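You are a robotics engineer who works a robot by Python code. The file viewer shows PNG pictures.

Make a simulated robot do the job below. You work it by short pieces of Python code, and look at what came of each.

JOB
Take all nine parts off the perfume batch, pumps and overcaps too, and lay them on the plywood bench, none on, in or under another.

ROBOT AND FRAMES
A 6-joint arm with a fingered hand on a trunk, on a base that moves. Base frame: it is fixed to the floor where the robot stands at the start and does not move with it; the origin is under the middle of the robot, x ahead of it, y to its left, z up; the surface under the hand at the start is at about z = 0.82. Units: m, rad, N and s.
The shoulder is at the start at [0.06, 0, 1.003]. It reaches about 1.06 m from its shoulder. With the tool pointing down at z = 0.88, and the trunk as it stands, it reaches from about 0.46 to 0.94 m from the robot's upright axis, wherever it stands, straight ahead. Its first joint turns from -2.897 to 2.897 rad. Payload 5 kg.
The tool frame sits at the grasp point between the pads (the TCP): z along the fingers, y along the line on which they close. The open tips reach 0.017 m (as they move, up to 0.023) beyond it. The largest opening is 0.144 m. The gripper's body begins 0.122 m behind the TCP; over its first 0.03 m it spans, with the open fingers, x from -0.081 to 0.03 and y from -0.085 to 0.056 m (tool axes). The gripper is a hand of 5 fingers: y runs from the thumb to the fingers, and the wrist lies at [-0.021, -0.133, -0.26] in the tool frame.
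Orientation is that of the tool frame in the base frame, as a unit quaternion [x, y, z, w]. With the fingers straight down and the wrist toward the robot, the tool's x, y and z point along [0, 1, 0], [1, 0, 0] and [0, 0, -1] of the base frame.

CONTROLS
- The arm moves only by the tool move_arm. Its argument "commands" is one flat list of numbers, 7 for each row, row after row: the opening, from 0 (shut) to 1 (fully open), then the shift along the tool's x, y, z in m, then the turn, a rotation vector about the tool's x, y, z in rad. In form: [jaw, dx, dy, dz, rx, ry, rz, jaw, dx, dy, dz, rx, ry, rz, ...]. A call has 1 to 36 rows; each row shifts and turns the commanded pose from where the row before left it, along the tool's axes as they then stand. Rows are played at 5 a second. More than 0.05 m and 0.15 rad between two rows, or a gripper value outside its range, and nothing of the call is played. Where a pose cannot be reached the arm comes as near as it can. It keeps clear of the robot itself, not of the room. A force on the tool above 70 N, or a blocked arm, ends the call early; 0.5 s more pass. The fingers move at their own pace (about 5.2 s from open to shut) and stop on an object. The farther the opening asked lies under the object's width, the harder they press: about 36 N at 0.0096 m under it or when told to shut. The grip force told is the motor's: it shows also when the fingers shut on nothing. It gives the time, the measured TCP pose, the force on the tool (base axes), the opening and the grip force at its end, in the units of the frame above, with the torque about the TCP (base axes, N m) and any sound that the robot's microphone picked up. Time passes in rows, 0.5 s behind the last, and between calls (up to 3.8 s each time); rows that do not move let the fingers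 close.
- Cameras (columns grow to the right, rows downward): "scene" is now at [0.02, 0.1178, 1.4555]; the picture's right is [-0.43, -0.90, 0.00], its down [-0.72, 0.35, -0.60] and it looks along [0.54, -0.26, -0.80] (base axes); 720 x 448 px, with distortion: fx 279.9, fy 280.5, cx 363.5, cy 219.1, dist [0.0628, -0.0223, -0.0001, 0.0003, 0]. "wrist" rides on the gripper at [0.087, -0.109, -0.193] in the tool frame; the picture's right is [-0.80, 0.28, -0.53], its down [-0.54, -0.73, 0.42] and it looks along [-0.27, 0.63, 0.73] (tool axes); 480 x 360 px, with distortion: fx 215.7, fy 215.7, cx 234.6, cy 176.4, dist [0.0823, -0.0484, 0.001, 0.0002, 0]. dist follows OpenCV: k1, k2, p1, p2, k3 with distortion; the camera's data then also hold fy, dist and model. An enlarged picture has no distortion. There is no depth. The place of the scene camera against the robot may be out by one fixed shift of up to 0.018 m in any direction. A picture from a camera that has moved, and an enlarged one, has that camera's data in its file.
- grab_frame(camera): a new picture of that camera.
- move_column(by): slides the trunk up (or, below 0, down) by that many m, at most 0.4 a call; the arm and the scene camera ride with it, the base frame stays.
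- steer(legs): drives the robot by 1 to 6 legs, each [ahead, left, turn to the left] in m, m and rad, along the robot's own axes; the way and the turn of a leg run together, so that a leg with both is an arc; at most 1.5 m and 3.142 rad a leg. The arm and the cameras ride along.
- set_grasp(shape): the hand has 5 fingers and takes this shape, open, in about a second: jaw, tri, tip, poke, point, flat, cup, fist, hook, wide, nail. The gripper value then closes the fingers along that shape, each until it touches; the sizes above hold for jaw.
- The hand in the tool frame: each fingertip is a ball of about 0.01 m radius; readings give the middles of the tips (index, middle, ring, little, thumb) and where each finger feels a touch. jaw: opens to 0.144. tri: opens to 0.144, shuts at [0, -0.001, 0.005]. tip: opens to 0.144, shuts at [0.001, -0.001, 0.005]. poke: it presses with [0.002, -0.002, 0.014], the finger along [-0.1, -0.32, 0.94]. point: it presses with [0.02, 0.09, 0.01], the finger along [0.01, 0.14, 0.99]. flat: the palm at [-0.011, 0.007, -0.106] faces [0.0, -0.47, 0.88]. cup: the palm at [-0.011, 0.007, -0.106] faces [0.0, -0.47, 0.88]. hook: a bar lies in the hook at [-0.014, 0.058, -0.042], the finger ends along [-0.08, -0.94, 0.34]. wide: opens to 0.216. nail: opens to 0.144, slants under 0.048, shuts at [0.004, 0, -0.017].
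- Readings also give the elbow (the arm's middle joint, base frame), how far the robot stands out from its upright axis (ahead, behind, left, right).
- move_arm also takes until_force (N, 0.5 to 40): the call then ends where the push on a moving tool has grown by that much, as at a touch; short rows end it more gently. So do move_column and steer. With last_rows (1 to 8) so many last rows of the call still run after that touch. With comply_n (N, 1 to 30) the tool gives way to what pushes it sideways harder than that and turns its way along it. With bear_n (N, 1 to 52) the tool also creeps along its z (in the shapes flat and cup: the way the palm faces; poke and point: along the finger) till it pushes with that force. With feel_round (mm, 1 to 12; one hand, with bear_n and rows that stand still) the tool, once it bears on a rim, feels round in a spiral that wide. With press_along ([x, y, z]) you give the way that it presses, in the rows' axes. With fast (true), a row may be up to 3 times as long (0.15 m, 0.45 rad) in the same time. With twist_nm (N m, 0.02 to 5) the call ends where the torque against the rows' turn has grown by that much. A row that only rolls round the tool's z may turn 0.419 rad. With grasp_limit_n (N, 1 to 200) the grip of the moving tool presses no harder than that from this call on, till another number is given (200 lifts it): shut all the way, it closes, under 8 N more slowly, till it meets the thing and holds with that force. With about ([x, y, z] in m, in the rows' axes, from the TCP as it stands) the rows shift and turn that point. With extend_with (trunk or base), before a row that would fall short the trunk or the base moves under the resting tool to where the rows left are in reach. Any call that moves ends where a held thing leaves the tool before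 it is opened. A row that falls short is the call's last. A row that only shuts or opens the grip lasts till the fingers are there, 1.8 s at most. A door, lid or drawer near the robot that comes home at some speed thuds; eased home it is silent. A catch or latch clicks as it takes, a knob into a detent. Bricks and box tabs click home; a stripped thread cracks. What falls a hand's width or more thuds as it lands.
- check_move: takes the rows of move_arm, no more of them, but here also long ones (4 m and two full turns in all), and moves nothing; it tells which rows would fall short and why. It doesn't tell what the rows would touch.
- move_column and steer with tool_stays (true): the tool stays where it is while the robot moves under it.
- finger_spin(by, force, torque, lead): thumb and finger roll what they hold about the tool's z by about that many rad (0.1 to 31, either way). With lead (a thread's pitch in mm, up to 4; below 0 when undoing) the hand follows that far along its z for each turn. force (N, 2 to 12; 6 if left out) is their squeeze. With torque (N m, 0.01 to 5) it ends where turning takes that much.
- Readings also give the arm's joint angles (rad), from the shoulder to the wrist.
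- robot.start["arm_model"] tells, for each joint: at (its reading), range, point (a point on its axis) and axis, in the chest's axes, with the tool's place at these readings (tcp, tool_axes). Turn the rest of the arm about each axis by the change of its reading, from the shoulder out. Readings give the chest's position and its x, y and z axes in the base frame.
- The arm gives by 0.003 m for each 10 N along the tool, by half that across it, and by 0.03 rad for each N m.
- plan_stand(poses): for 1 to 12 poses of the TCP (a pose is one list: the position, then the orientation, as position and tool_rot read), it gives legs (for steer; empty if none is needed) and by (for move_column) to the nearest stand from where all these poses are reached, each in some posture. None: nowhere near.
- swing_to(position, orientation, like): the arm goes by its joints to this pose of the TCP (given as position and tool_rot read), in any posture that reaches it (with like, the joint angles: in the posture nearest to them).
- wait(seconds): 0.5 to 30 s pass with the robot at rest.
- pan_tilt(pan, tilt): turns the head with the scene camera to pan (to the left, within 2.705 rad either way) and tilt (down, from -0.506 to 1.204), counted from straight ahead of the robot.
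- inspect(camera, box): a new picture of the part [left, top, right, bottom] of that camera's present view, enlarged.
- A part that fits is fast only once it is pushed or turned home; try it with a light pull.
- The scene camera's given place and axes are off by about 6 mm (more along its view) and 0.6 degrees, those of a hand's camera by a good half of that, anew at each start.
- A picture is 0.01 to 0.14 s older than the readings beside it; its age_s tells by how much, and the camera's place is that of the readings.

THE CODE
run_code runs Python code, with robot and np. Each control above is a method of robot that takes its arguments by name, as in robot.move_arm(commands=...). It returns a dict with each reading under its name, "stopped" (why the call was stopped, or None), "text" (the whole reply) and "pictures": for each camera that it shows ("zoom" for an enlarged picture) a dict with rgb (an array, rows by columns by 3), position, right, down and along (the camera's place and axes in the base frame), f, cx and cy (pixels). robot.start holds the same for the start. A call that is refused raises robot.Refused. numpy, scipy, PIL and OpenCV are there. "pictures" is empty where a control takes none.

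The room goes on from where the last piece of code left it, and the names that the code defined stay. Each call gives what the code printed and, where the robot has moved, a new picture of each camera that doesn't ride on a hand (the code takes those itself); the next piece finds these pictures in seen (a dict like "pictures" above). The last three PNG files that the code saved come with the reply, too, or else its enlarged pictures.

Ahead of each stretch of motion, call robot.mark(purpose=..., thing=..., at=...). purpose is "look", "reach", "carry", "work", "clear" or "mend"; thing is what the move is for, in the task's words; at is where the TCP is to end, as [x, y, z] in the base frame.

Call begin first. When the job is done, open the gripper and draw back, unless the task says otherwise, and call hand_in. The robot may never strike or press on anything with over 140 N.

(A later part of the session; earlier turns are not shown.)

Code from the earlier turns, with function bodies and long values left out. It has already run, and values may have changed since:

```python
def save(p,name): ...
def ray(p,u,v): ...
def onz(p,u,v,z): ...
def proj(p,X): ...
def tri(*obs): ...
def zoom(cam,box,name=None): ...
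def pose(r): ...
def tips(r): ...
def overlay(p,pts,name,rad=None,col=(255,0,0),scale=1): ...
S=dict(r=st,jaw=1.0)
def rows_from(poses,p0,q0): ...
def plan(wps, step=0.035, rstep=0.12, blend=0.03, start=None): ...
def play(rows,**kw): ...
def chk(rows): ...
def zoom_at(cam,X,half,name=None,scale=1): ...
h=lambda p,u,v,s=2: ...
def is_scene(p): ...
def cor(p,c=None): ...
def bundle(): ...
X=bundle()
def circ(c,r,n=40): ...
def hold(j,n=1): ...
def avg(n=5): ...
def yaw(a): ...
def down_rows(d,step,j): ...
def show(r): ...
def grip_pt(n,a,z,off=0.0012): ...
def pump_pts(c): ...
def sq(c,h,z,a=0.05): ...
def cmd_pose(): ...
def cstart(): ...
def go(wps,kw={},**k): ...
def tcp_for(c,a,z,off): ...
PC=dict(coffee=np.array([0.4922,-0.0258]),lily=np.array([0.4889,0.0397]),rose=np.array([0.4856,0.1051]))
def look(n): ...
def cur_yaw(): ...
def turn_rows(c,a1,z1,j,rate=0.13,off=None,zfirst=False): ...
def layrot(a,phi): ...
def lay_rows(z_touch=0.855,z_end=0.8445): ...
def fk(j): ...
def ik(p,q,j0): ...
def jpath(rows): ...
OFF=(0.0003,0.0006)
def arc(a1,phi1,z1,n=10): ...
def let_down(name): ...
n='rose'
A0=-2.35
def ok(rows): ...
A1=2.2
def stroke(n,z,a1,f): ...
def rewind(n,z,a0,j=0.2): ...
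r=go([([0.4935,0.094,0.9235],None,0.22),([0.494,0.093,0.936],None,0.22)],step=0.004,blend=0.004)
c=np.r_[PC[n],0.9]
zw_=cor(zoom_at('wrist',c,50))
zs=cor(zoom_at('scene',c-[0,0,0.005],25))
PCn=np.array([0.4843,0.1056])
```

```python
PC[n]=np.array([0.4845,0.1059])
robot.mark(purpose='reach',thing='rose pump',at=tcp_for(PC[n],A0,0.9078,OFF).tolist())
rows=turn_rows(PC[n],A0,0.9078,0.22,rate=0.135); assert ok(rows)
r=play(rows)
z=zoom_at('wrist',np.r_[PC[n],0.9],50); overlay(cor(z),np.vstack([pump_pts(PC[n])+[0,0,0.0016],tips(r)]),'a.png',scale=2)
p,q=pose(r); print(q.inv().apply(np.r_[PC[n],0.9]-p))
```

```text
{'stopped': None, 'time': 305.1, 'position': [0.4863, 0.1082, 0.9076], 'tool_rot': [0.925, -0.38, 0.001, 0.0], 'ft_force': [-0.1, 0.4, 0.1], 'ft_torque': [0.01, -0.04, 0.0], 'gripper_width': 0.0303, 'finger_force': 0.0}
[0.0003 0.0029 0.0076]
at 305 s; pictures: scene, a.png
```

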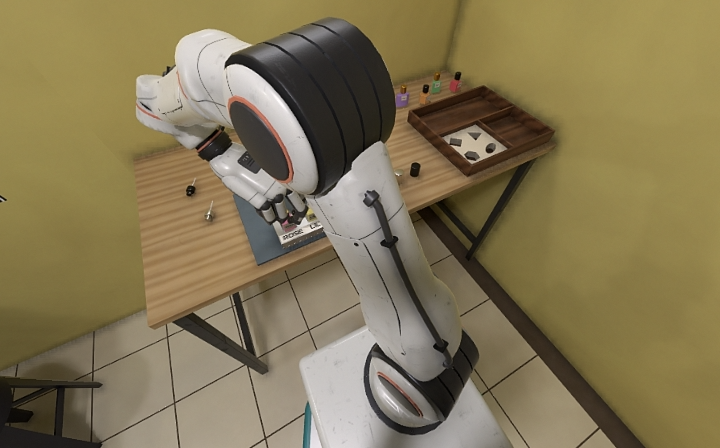

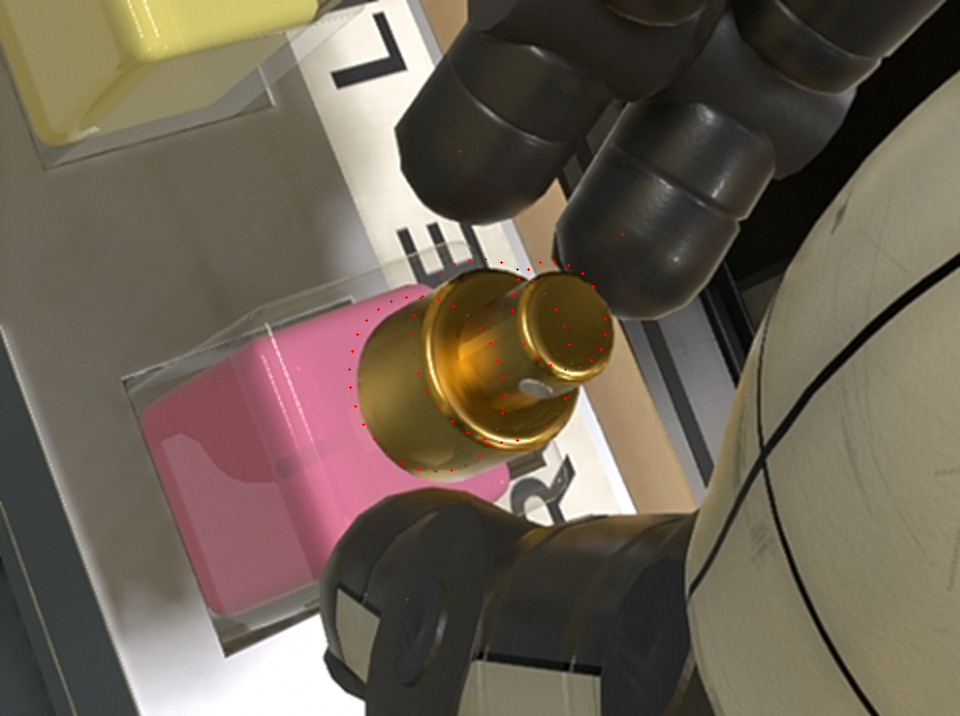

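```python
r=stroke(n,0.9096,A1,11); print(r['fingertips'])
look(n)
```

```text
{'stopped': None, 'time': 306.6, 'position': [0.4837, 0.1079, 0.9082], 'tool_rot': [0.925, -0.38, -0.001, 0.0], 'ft_force': [-0.1, -0.1, 0.7], 'mean force': [0.2, 0.0, -0.07], 'ft_torque': [0.01, -0.04, 0.02], 'gripper_width': 0.0117, 'finger_force': 8.7, 'touch': [[0.0079, 0.0101, 0.0046], [-0.0059, 0.0096, 0.0047], None, None, [0.0005, -0.0087, 0.0033]]}
{'stopped': None, 'time': 314.2, 'position': [0.4856, 0.105, 0.9115], 'tool_rot': [-0.31, 0.951, -0.003, 0.001], 'ft_force': [0.2, 0.0, 0.0], 'ft_torque': [0.0, 0.01, -0.01], 'gripper_width': 0.0107, 'finger_force': 7.8, 'touch': [[0.0079, 0.0102, 0.0049], [-0.0061, 0.0082, 0.0049], None, None, [0.0009, -0.0087, 0.0042]]}
[[0.0116, 0.0167, 0.0062], [-0.0115, 0.0128, 0.0043], [-0.0358, -0.0063, -0.0932], [-0.0523, -0.008, -0.0993], [-0.0005, -0.0177, 0.0044]]
at 314 s; pictures: scene, a.png, b.png
```

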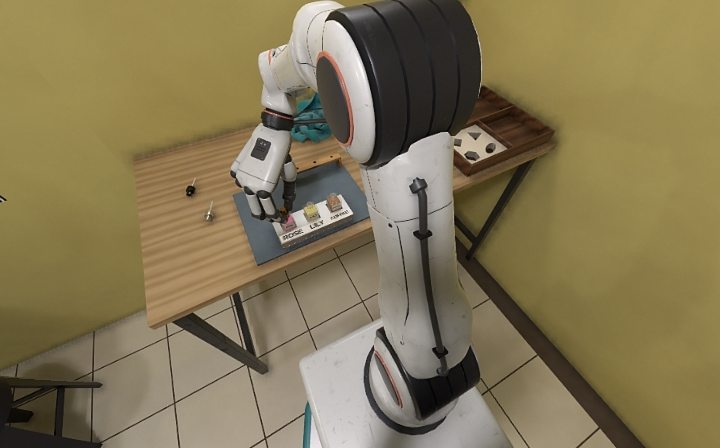

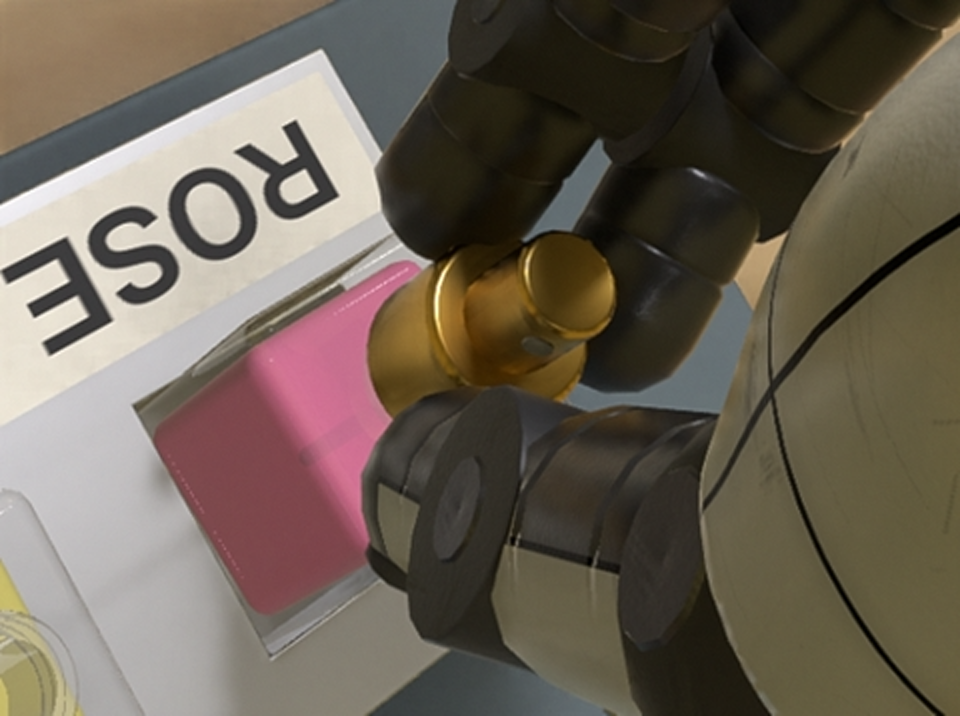

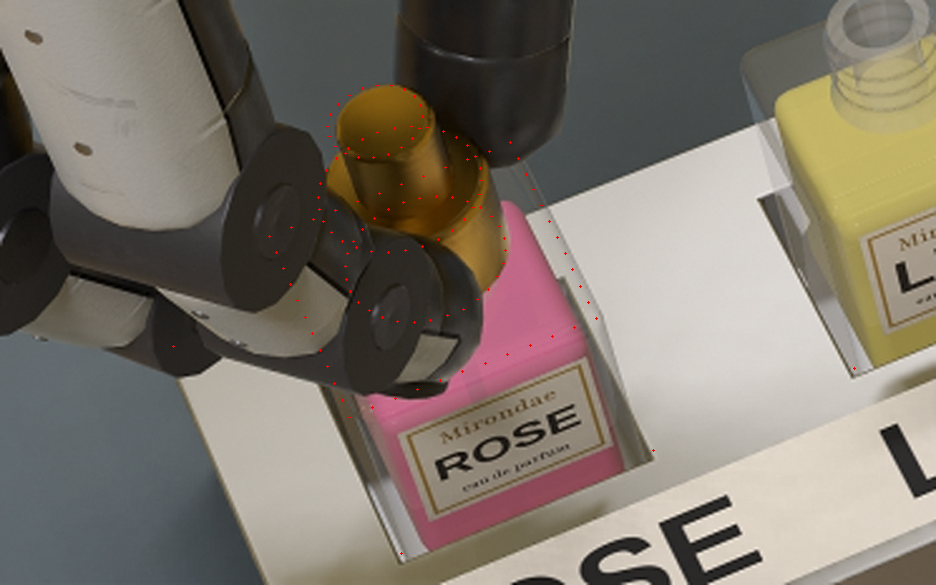

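```python
r=rewind(n,0.909,A0,0.21)
p,q=pose(r); e=q.inv().apply(np.r_[PC[n],0.9]-p); print(e); assert abs(e[0])<0.003 and abs(e[1])<0.004
r=stroke(n,0.914,A1,11); print(r['fingertips'])
look(n)
```

```text
{'stopped': None, 'time': 315.9, 'position': [0.4852, 0.105, 0.9117], 'tool_rot': [-0.308, 0.951, -0.002, -0.001], 'ft_force': [-0.7, -0.4, 0.2], 'mean force': [0.21, 0.0, -0.19], 'ft_torque': [0.0, 0.0, 0.02], 'gripper_width': 0.0295, 'finger_force': 0.0}
{'stopped': None, 'time': 323.4, 'position': [0.4856, 0.107, 0.9082], 'tool_rot': [0.924, -0.382, 0.001, 0.0], 'ft_force': [0.7, -0.8, 0.1], 'ft_torque': [0.04, -0.02, 0.02], 'gripper_width': 0.0295, 'finger_force': 0.0}
[-0.      0.0016  0.0082]
{'stopped': None, 'time': 325.1, 'position': [0.4856, 0.1069, 0.9083], 'tool_rot': [0.925, -0.379, 0.002, -0.001], 'ft_force': [0.0, -0.9, 0.3], 'mean force': [0.23, -0.28, 0.26], 'ft_torque': [-0.02, 0.04, 0.0], 'gripper_width': 0.01, 'finger_force': 8.8, 'touch': [[0.0068, 0.0086, 0.0065], [-0.0049, 0.0086, 0.0051], None, None, [0.0006, -0.0101, 0.0043]]}
{'stopped': None, 'time': 332.6, 'position': [0.4856, 0.105, 0.915], 'tool_rot': [-0.313, 0.95, 0.0, 0.0], 'ft_force': [0.3, -0.7, 1.6], 'ft_torque': [0.0, -0.02, -0.03], 'gripper_width': 0.0111, 'finger_force': 11.5, 'touch': [[0.0067, 0.0088, 0.006], [-0.0064, 0.0077, 0.0046], None, None, [-0.0003, -0.0093, 0.0031]]}
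[[0.0129, 0.0145, 0.0048], [-0.0128, 0.0121, 0.0046], [-0.0353, -0.0057, -0.0931], [-0.0523, -0.007, -0.1], [-0.001, -0.0181, 0.0044]]
at 333 s; pictures: scene, a.png, b.png
```

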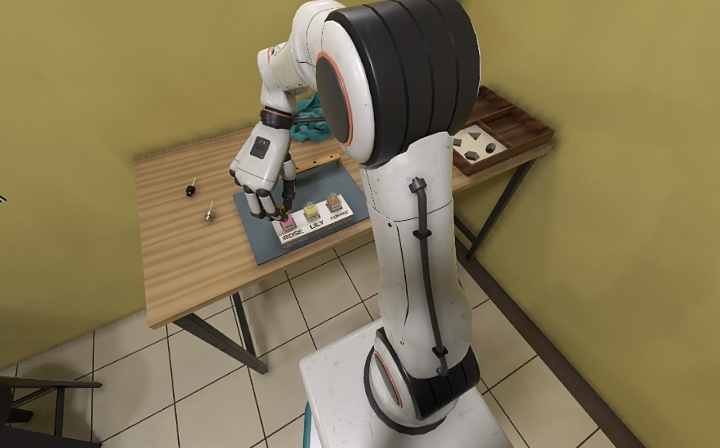

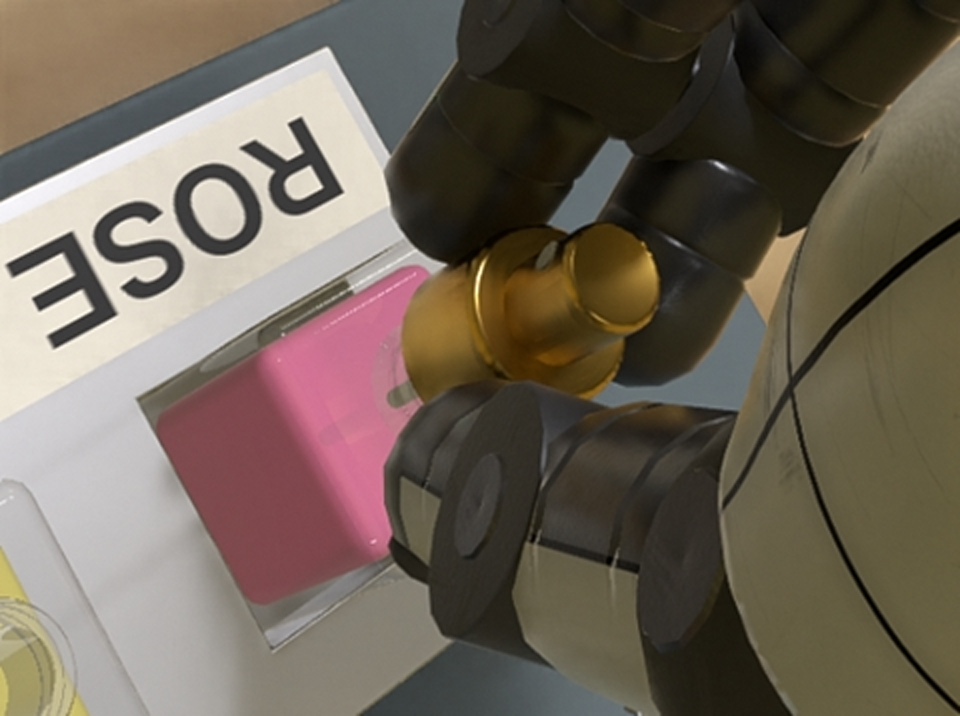

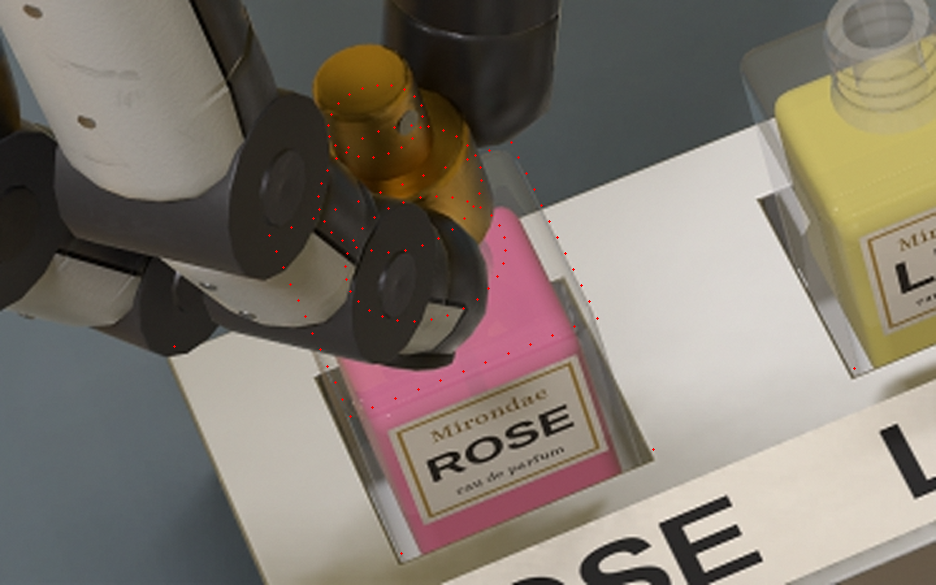

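```python
t=np.array([0.545,0.32,0.846])
robot.mark(purpose='carry',thing='rose pump',at=t.tolist())
p0,q0=cstart(); ax=np.array([0.02,0.04,1.0])
r=go([(p0+ax*0.067,None,0)],step=0.012,kw=dict(until_force=4))
zs=cor(zoom_at('scene',np.r_[PC[n],0.94],45,'a.png',1.4))
zw_=cor(zoom_at('wrist',np.r_[PC[n],0.95],55,'b.png',2))
zl=cor(zoom('scene',[150,170,278,250],'c.png'))
for a_end,a_mid,ph_mid in ((0.8,0.8,0.2),(0.7,0.6,0.2),(0.6,0.5,0.15),(0.8,0.9,0.45)):
    Q=layrot(a_end,np.radians(55))
    rows=plan([([0.53,0.2,1.0],yaw(1.4),0),([0.56,0.29,0.98],layrot(a_mid,ph_mid),0),(t+[0,0,0.06],Q,0),(t+[0,0,0.022],Q,0)],step=0.03,rstep=0.11,start=cstart())
    J=jpath(rows); print(len(rows),ok(rows),np.abs(np.diff(J,axis=0)).max(0),J[:,5].min(),J[-1])
```

```text
{'stopped': None, 'time': 335.9, 'position': [0.4871, 0.1075, 0.9818], 'tool_rot': [-0.313, 0.95, 0.0, 0.0], 'ft_force': [-0.8, -0.6, -0.2], 'ft_torque': [-0.01, -0.02, 0.04], 'gripper_width': 0.0121, 'finger_force': 10.9, 'touch': [[0.0071, 0.0087, 0.0063], [-0.0059, 0.0077, 0.0037], None, None, [0.001, -0.0093, 0.0033]]}
23 True [0.0747 0.0704 0.     0.0401 0.3274 0.1485 0.3276] 0.514012223663262 [-0.9692  0.3197 -0.      2.1314 -1.9423  0.9911  0.9124]
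25 True [0.0686 0.0667 0.     0.0377 0.2424 0.1335 0.3195] 0.6271804178629424 [-0.9878  0.3676  0.      2.0583 -1.8557  1.0817  0.8472]
26 True [0.0674 0.0686 0.     0.0361 0.2238 0.125  0.3036] 0.6457207649965526 [-1.      0.4174  0.      1.9803 -1.7849  1.1741  0.7887]
21 True [0.0871 0.0875 0.     0.0564 0.41   0.1751 0.4444] 0.48448085293938575 [-0.9692  0.3197 -0.      2.1314 -1.9423  0.9911  0.9124]
at 336 s; pictures: scene, a.png, b.png, c.png
```

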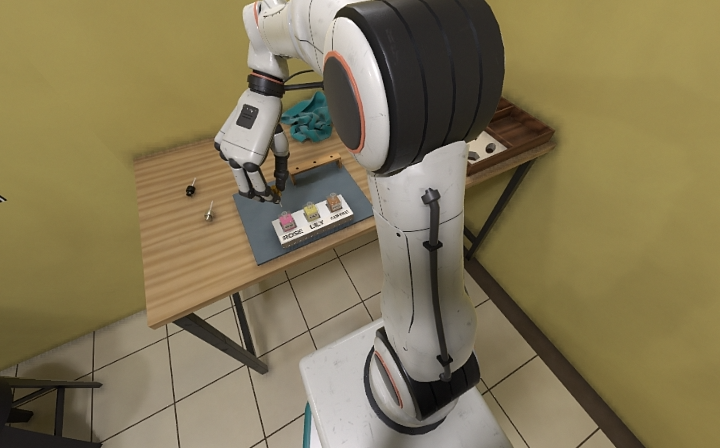

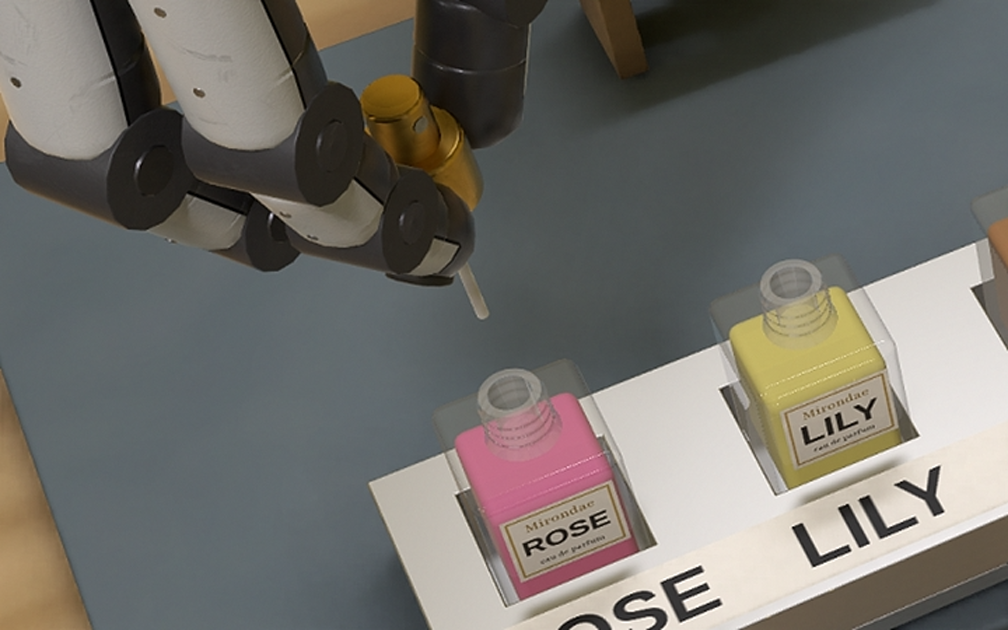

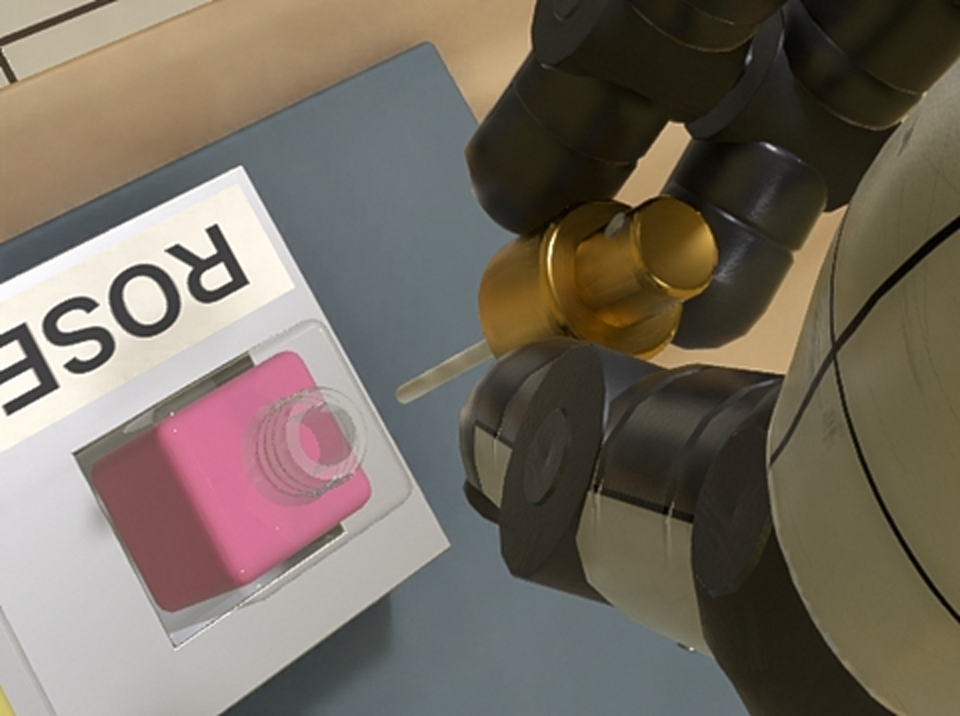

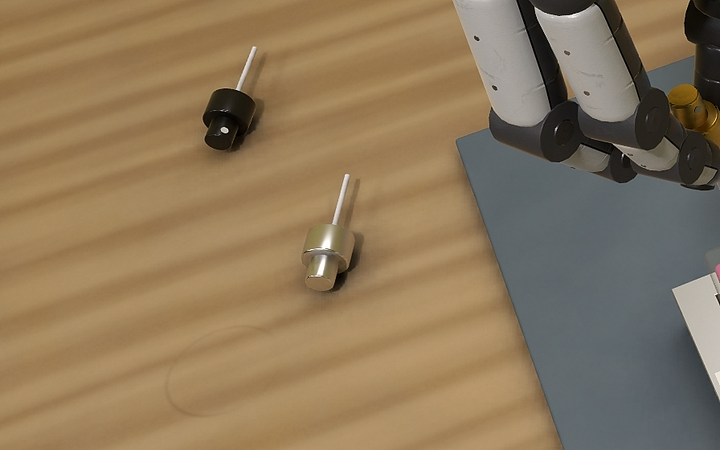

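```python
print('lily pump',onz(zl,320,283,0.829),onz(zl,347,175,0.829),'coffee',onz(zl,218,141,0.829))
tp,e=tri((zs,483/1.4,316/1.4),h(zw_,401,396)); p,q=pose(S['r']); tl=q.inv().apply(tp-p); print(tl,e)
t=np.array([0.533,0.32,0.846]); Q=layrot(0.75,np.radians(55)); zt_=0.8205-Q.apply(tl)[2]; print(zt_)
robot.mark(purpose='carry',thing='rose pump',at=t.tolist())
e_=np.r_[t[:2],zt_+0.01]
rows=plan([([0.525,0.2,1.0],yaw(1.4),0),([0.55,0.29,0.98],layrot(0.7,0.2),0),(t+[0,0,0.06],Q,0),(e_,Q,0)],step=0.03,rstep=0.11,start=cstart()); assert ok(rows)
r=play(rows)
assert not r['stopped'] and np.linalg.norm(pose(r)[0]-e_)<0.006
r=play(lay_rows(zt_,0.8458),until_force=4,grasp_limit_n=4)
zw_=zoom_at('wrist',pose(r)[0],70,'b.png',2)
```

```text
lily pump [0.6093 0.2965 0.829 ] [0.6752 0.275  0.829 ] coffee [0.728  0.3322 0.829 ]
[0.0029 0.0006 0.0556] [np.float64(0.0007068114445762727), np.float64(0.0007068114445762814)]
0.8547313746853017
{'stopped': None, 'time': 341.1, 'position': [0.5336, 0.3218, 0.8648], 'tool_rot': [0.356, 0.812, -0.185, 0.424], 'ft_force': [0.8, -0.6, -1.0], 'ft_torque': [-0.01, -0.04, -0.02], 'gripper_width': 0.0098, 'finger_force': 10.8, 'touch': [[0.0075, 0.009, 0.0053], [-0.0057, 0.0085, 0.0045], None, None, [0.0013, -0.0096, 0.0027]]}
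{'stopped': None, 'time': 343.6, 'position': [0.5287, 0.324, 0.845], 'tool_rot': [0.357, 0.812, -0.184, 0.424], 'ft_force': [0.2, 0.2, 1.5], 'ft_torque': [-0.01, -0.01, -0.05], 'gripper_width': 0.0102, 'finger_force': 4.0, 'touch': [[0.0092, 0.0103, 0.0065], [-0.0064, 0.0077, 0.0064], None, None, [0.0027, -0.0092, 0.0036]]}
at 344 s; pictures: scene, b.png
```

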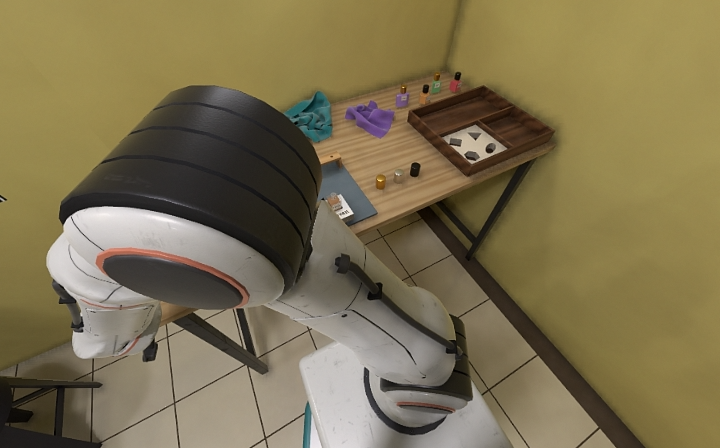

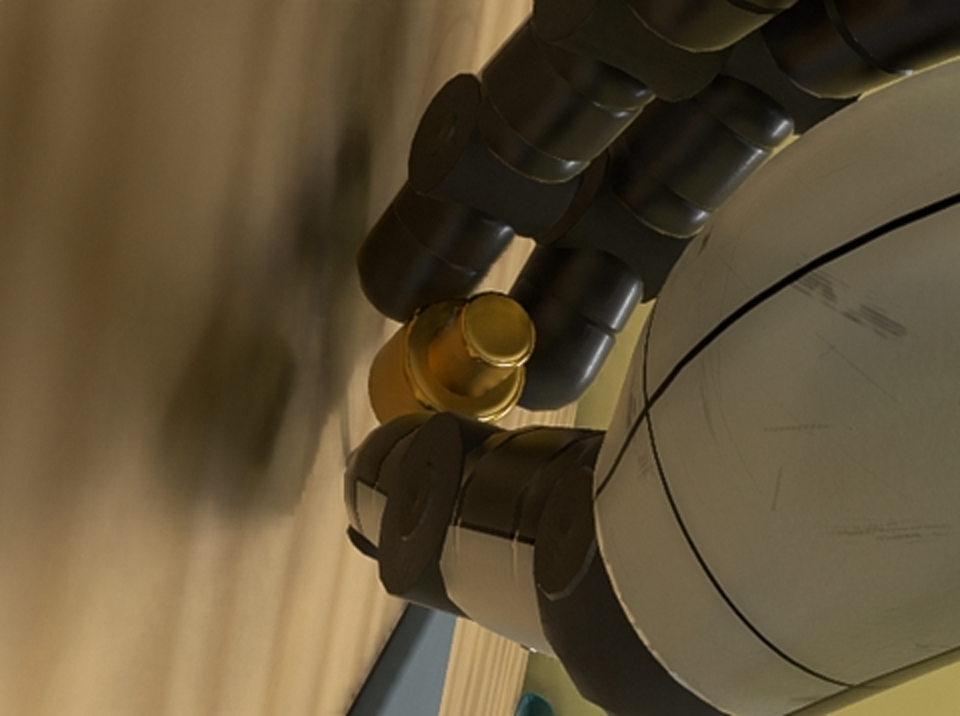

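```python
let_down('rose pump')
BC={k:onz(zs,u/1.4,v/1.4,0.9005)[:2] for k,(u,v) in dict(rose=(511,395),lily=(791,284)).items()}; print(BC,PC)
n='rose'; ab=0.052; g=tcp_for(PC[n],ab,0.880,(0,0))
p,q=pose(S['r'])
rows=plan([(p+[0,0,0.055],layrot(0.65,np.radians(50)),0.26),([0.52,0.25,0.95],layrot(0.25,0.35),0.36),(g+[0,0,0.07],yaw(ab),0.38),(g+[0,0,0.045],yaw(ab),0.38)],step=0.03,rstep=0.11,start=cstart())
J=jpath(rows); print(len(rows),ok(rows),np.abs(np.diff(J,axis=0)).max(0),J[:,5].min(),J[-1]); chk(rows+[[0.35,0,0,0.015,0,0,0]]*3)
```

```text
{'stopped': None, 'time': 346.5, 'position': [0.5282, 0.3233, 0.8469], 'tool_rot': [0.356, 0.812, -0.185, 0.424], 'ft_force': [-0.5, -0.1, 0.1], 'ft_torque': [-0.01, -0.01, -0.02], 'gripper_width': 0.0327, 'finger_force': 0.0}
{'rose': array([0.4826, 0.1059]), 'lily': array([0.4865, 0.0401])} {'coffee': array([ 0.4926, -0.0256]), 'lily': array([0.4889, 0.0397]), 'rose': array([0.4845, 0.1059])}
15 True [0.114  0.078  0.     0.0706 0.1823 0.0718 0.1496] 0.5153400365021008 [-0.251  -0.3292 -0.      2.4052 -0.4115  0.5153  0.283 ]
every row is in reach
fingertips at the last pose, as now bent (base frame): [[0.512, 0.12, 0.874], [0.514, 0.094, 0.874], [0.478, 0.07, 0.958], [0.477, 0.054, 0.968], [0.458, 0.104, 0.875]]
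at 347 s; pictures: scene, a.png
```

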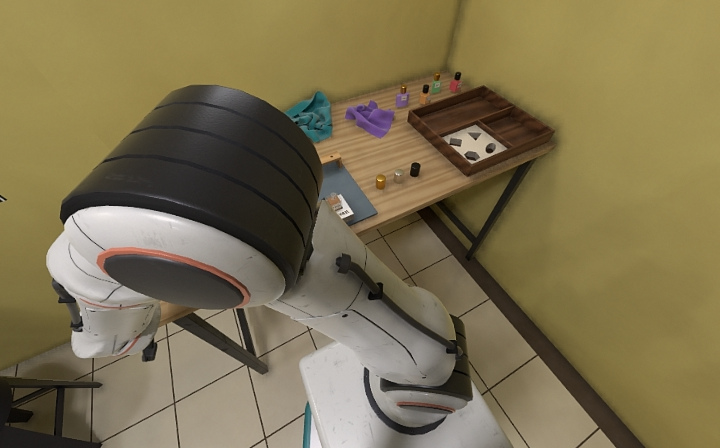

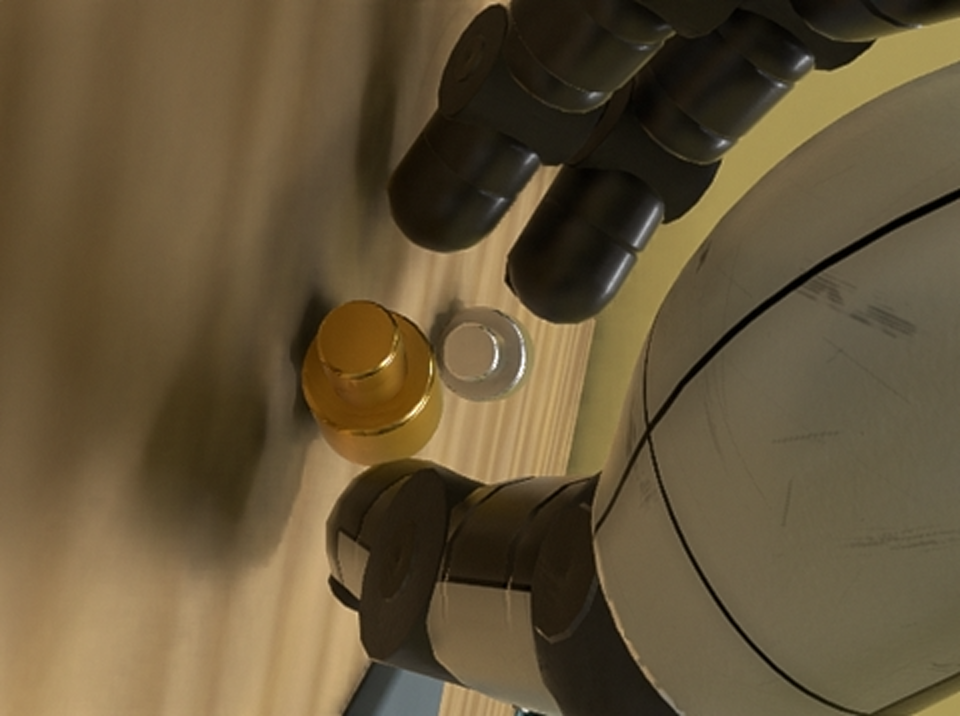

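```python
BC=dict(rose=np.array([0.4840,0.1057]),lily=np.array([0.4877,0.0400]),coffee=np.array([0.4915,-0.0253]))
g=tcp_for(BC[n],ab,0.880,(0,0))
robot.mark(purpose='reach',thing='rose bottle',at=g.tolist())
r=play(rows); assert np.linalg.norm(pose(r)[0]-g-[0,0,0.045])<0.006
z=zoom_at('wrist',np.r_[BC[n],0.89],60); overlay(cor(z),np.vstack([sq(BC[k],0.017,0.884) for k in BC]),'c.png',scale=2)
r=go([(g,yaw(ab),0.33)],step=0.014)
z=zoom_at('wrist',np.r_[BC[n],0.88],60); overlay(cor(z),np.vstack([sq(BC[n],0.017,0.884),tips(r)]),'a.png',scale=2)
print(g,tips(r))
```

```text
{'stopped': None, 'time': 350.6, 'position': [0.4873, 0.1057, 0.9262], 'tool_rot': [0.685, 0.729, -0.001, 0.0], 'ft_force': [0.2, 0.5, -0.4], 'ft_torque': [-0.01, 0.02, 0.0], 'gripper_width': 0.0521, 'finger_force': 0.1}
{'stopped': None, 'time': 352.0, 'position': [0.485, 0.1078, 0.8801], 'tool_rot': [0.689, 0.725, -0.001, -0.001], 'ft_force': [0.0, -0.1, 0.1], 'ft_torque': [0.02, 0.02, -0.01], 'gripper_width': 0.0481, 'finger_force': 0.1}
[0.484  0.1057 0.88  ] [[0.5176 0.123  0.8739]
 [0.5183 0.0969 0.8751]
 [0.4766 0.0727 0.9576]
 [0.4754 0.0554 0.9679]
 [0.4499 0.1059 0.8762]]
at 352 s; pictures: scene, c.png, a.png
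```

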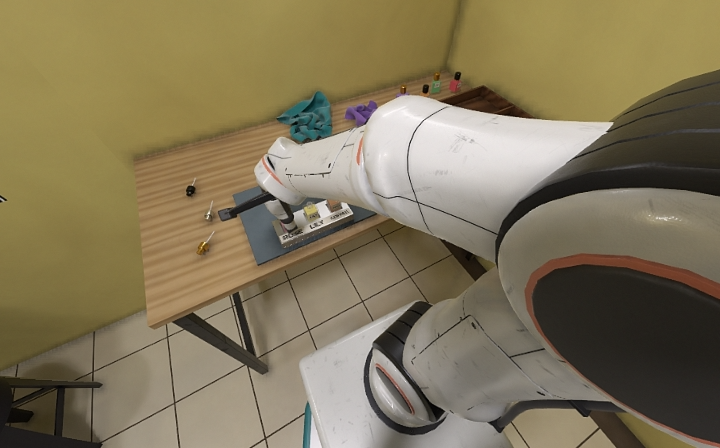

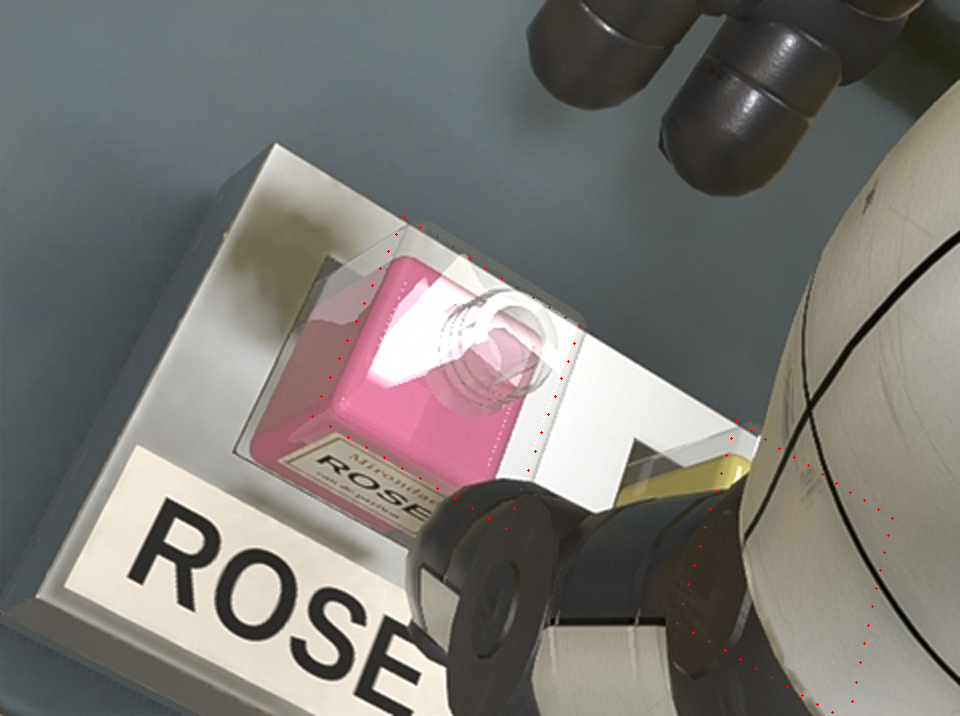

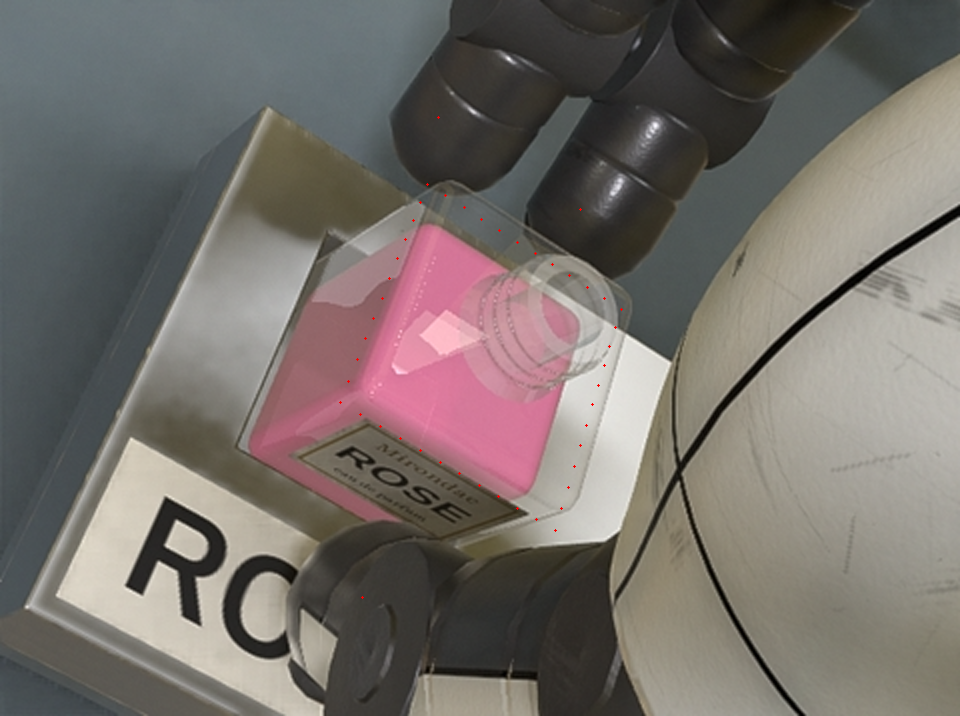

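```python
print(cstart()[0])
r=play([[0.3,-0.002,0,0,0,0,0]]+hold(0,1),grasp_limit_n=9); print(r['fingertips'])
z=zoom_at('wrist',np.r_[BC[n],0.88],60); overlay(cor(z),np.vstack([sq(BC[n],0.017,0.886),tips(r)]),'a.png',scale=2)
```

```text
[0.484  0.1052 0.8801]
{'stopped': None, 'time': 353.9, 'position': [0.4856, 0.1038, 0.8793], 'tool_rot': [0.692, 0.721, 0.0, 0.001], 'ft_force': [1.8, 0.6, 0.2], 'ft_torque': [-0.01, -0.03, 0.01], 'gripper_width': 0.0311, 'finger_force': 8.4, 'touch': [[0.0125, 0.0172, 0.0063], [-0.0121, 0.0168, 0.0064], None, None, [-0.0001, -0.0169, 0.0036]]}
[[0.013, 0.0246, 0.0045], [-0.0124, 0.024, 0.0056], [-0.0346, -0.0104, -0.0867], [-0.0509, -0.0098, -0.0954], [-0.0002, -0.0258, 0.0039]]
at 354 s; pictures: scene, a.png
```

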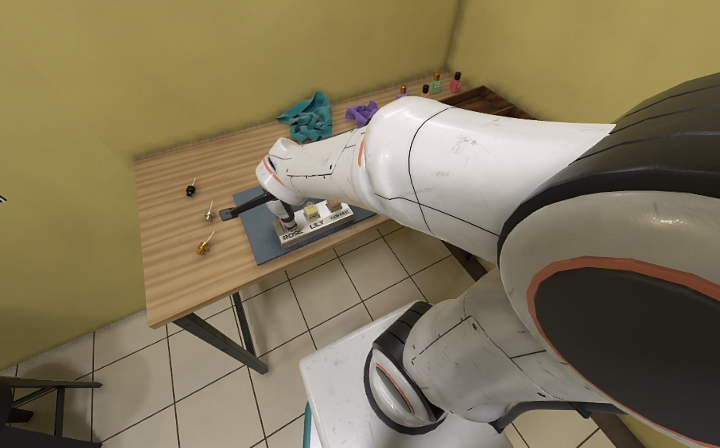

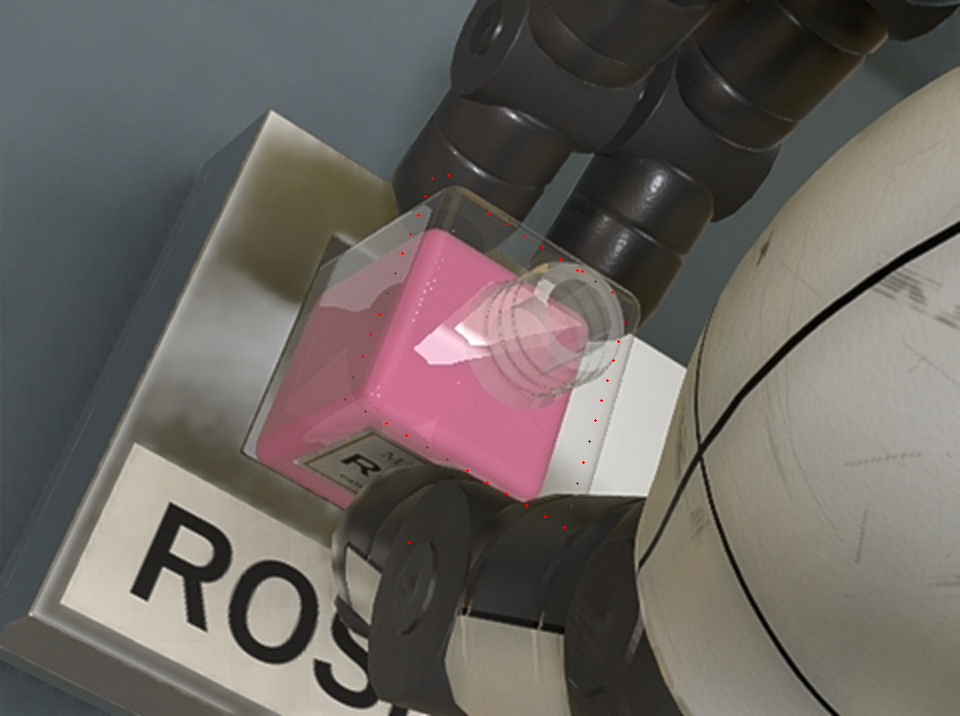

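```python
def carry_bottle(n,xy,zc,margin):
    t=np.r_[xy,zc]
    robot.mark(purpose='carry',thing=n+' bottle',at=t.tolist())
    p0,q0=cstart()
    r=go([(np.r_[BC[n],p0[2]+0.028],None,0)],step=0.01,kw=dict(until_force=6))
    tt=r.get('touch'); assert not r['stopped'] and tt and tt[0] and tt[1] and tt[4]
    zoom_at('wrist',pose(r)[0]-[0,0,0.015],60,'a.png',2)
    e_=t+[0,0,margin]
    rows=plan([(np.r_[BC[n]+[0.012,0],0.968],None,0),(np.r_[xy[0]-0.01,xy[1]+0.015,0.96],None,0),(t+[0,0,0.055],None,0),(e_,None,0)],step=0.022,blend=0.025,start=cstart()); assert ok(rows)
    r=play(rows); assert not r['stopped'] and np.linalg.norm(pose(r)[0]-e_)<0.006
    r=play(down_rows(margin+0.008,0.0015,0),until_force=2.5)
    zoom_at('wrist',pose(r)[0]-[0,0,0.015],60,'b.png',2)
    zoom_at('scene',t-[0.03,0,0.015],45,'c.png')
    return r
r=carry_bottle('rose',[0.635,-0.19],0.863,0.011)
```

```text
{'stopped': None, 'time': 355.5, 'position': [0.485, 0.106, 0.9093], 'tool_rot': [0.691, 0.723, -0.001, 0.0], 'ft_force': [0.3, 0.2, -0.7], 'ft_torque': [0.0, 0.01, 0.05], 'gripper_width': 0.0307, 'finger_force': 8.5, 'touch': [[0.0123, 0.0172, 0.0061], [-0.0121, 0.0167, 0.0054], None, None, [-0.0001, -0.0171, 0.004]]}
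{'stopped': None, 'time': 361.0, 'position': [0.6346, -0.1896, 0.8732], 'tool_rot': [0.692, 0.722, -0.001, 0.0], 'ft_force': [-0.3, 0.9, -0.3], 'ft_torque': [-0.04, -0.01, -0.01], 'gripper_width': 0.0295, 'finger_force': 9.2, 'touch': [[0.012, 0.0169, 0.0056], [-0.0117, 0.0174, 0.005], None, None, [0.0007, -0.0168, 0.0042]]}
{'stopped': "stopped in row 9: the force on the tool changed by as much as was asked; the commanded pose now lies on the row's line, as far along as the tool got", 'time': 363.2, 'position': [0.6347, -0.1888, 0.8634], 'tool_rot': [0.691, 0.723, -0.002, -0.001], 'ft_force': [0.5, -0.8, 0.4], 'ft_torque': [-0.03, 0.03, -0.01], 'gripper_width': 0.0295, 'finger_force': 9.0, 'touch': [[0.0118, 0.0169, 0.0055], [-0.0132, 0.017, 0.0055], None, None, [-0.0004, -0.017, 0.0042]]}
at 363 s; pictures: scene, a.png, b.png, c.png
```

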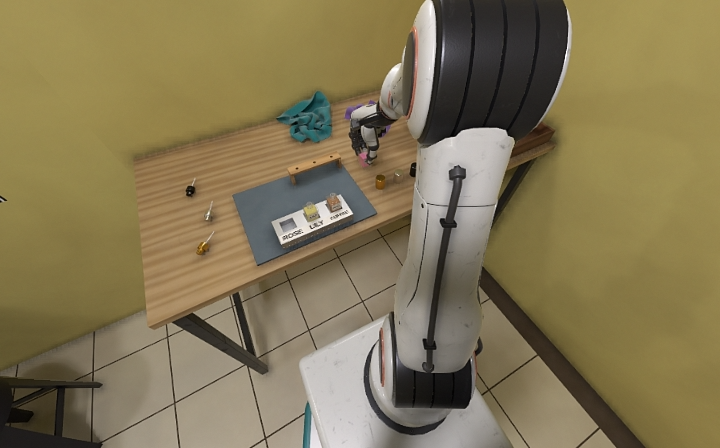

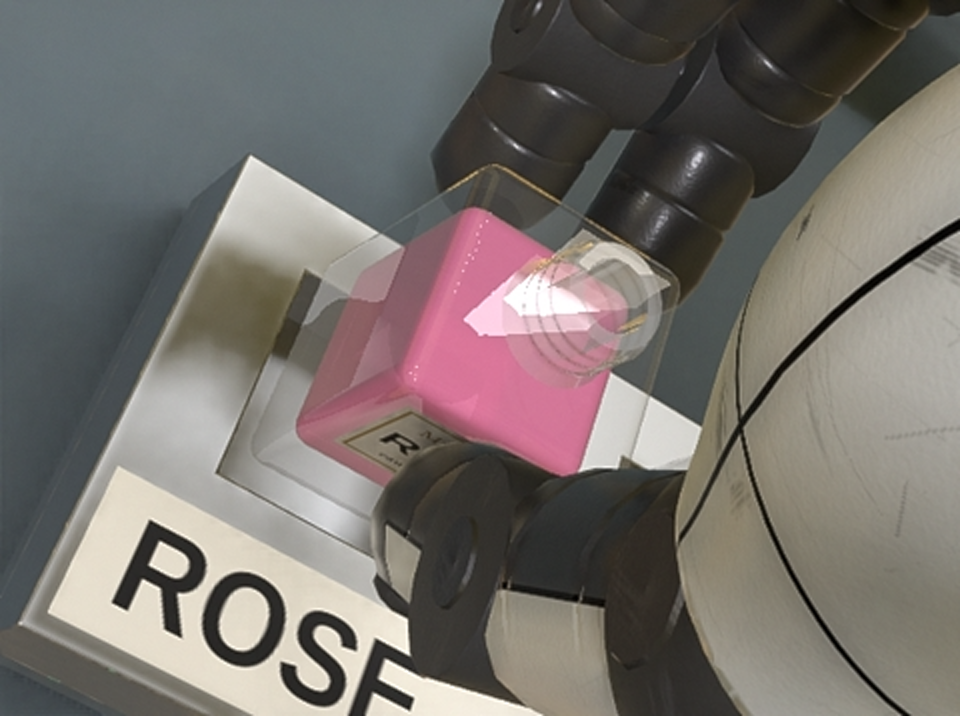

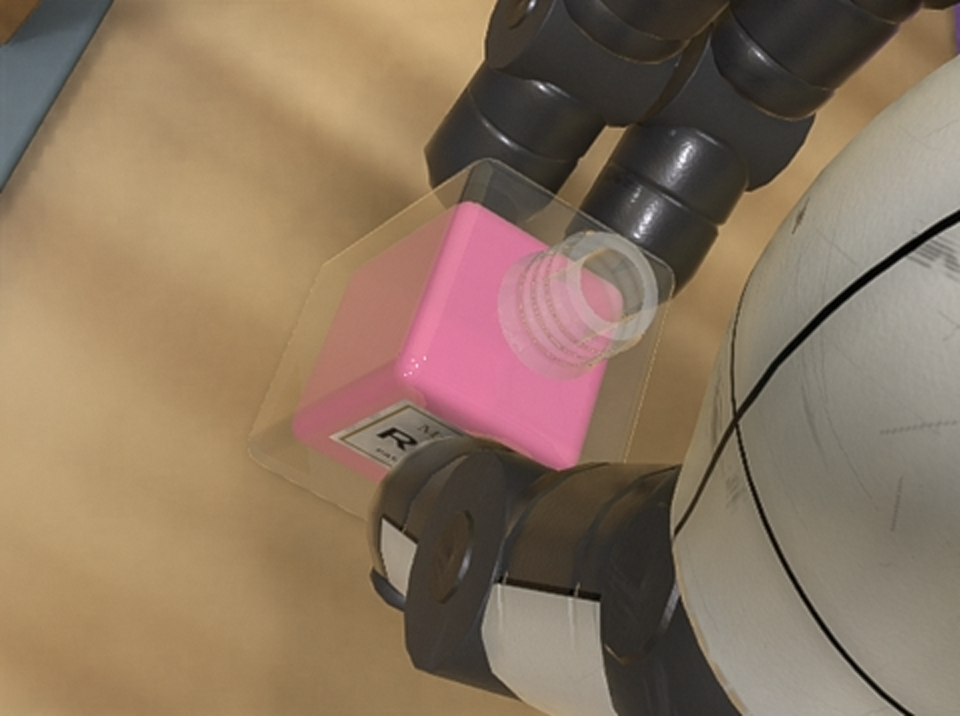

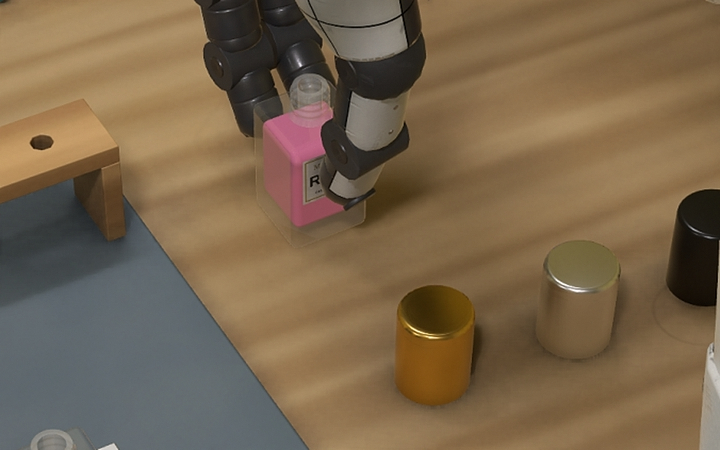

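```python
BC['lily']=np.array([0.4885,0.0397]); BC['coffee']=np.array([0.4918,-0.0255])
z=zoom('scene',[290,185,354,225]); overlay(cor(z),np.vstack([sq(BC[k],0.017,0.8845) for k in ('lily','coffee')]),'c.png',scale=1.3)
def next_bottle(prev,n):
    p,q=pose(S['r'])
    robot.mark(purpose='clear',thing=prev+' bottle',at=(p+[0,0,0.06]).tolist())
    r=play(hold(0.36,1))
    g=tcp_for(BC[n],ab,0.880,(0,0))
    robot.mark(purpose='reach',thing=n+' bottle',at=g.tolist())
    rows=plan([(np.r_[p[:2],0.945],None,0.36),(g+[0,0,0.072],yaw(ab),0.36),(g+[0,0,0.035],yaw(ab),0.36)],step=0.028,blend=0.025,start=cstart()); assert ok(rows)
    r=play(rows); assert np.linalg.norm(pose(r)[0]-g-[0,0,0.035])<0.006
    r=go([(g,yaw(ab),0.33)],step=0.013)
    z=zoom_at('wrist',np.r_[BC[n],0.88],60); overlay(cor(z),np.vstack([sq(BC[n],0.017,0.886),tips(r)]),'a.png',scale=2)
    e=pose(r)[0]-g; print(e)
    if np.linalg.norm(e)<0.002:
        r=play(hold(0,1),grasp_limit_n=9)
        zoom_at('wrist',np.r_[BC[n],0.88],60,'b.png',2)
next_bottle('rose','lily')
```

```text
{'stopped': None, 'time': 364.9, 'position': [0.6347, -0.1888, 0.8634], 'tool_rot': [0.692, 0.722, -0.001, -0.001], 'ft_force': [0.1, 0.4, -0.3], 'mean force': [-0.02, -0.28, -0.07], 'ft_torque': [-0.03, 0.04, 0.01], 'gripper_width': 0.0509, 'finger_force': 0.0}
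{'stopped': None, 'time': 369.2, 'position': [0.4861, 0.0415, 0.9156], 'tool_rot': [0.687, 0.726, 0.003, 0.0], 'ft_force': [0.3, -0.2, -0.4], 'ft_torque': [-0.03, 0.06, 0.0], 'gripper_width': 0.0509, 'finger_force': 0.1}
{'stopped': None, 'time': 370.3, 'position': [0.4882, 0.0396, 0.8793], 'tool_rot': [0.687, 0.727, -0.003, 0.0], 'ft_force': [-0.9, 0.2, 0.9], 'ft_torque': [-0.03, 0.02, -0.03], 'gripper_width': 0.0481, 'finger_force': 0.0}
[-0.0003 -0.0001 -0.0007]
{'stopped': None, 'time': 372.0, 'position': [0.4897, 0.0403, 0.8802], 'tool_rot': [0.687, 0.726, -0.002, 0.001], 'ft_force': [2.9, 0.1, 0.4], 'mean force': [1.7, 0.3, 0.46], 'ft_torque': [0.02, -0.1, -0.02], 'gripper_width': 0.0303, 'finger_force': 8.8, 'touch': [[0.0127, 0.0163, 0.0056], [-0.0128, 0.0164, 0.0046], None, None, [-0.0001, -0.0182, 0.0027]]}
at 372 s; pictures: scene, c.png, a.png, b.png
```

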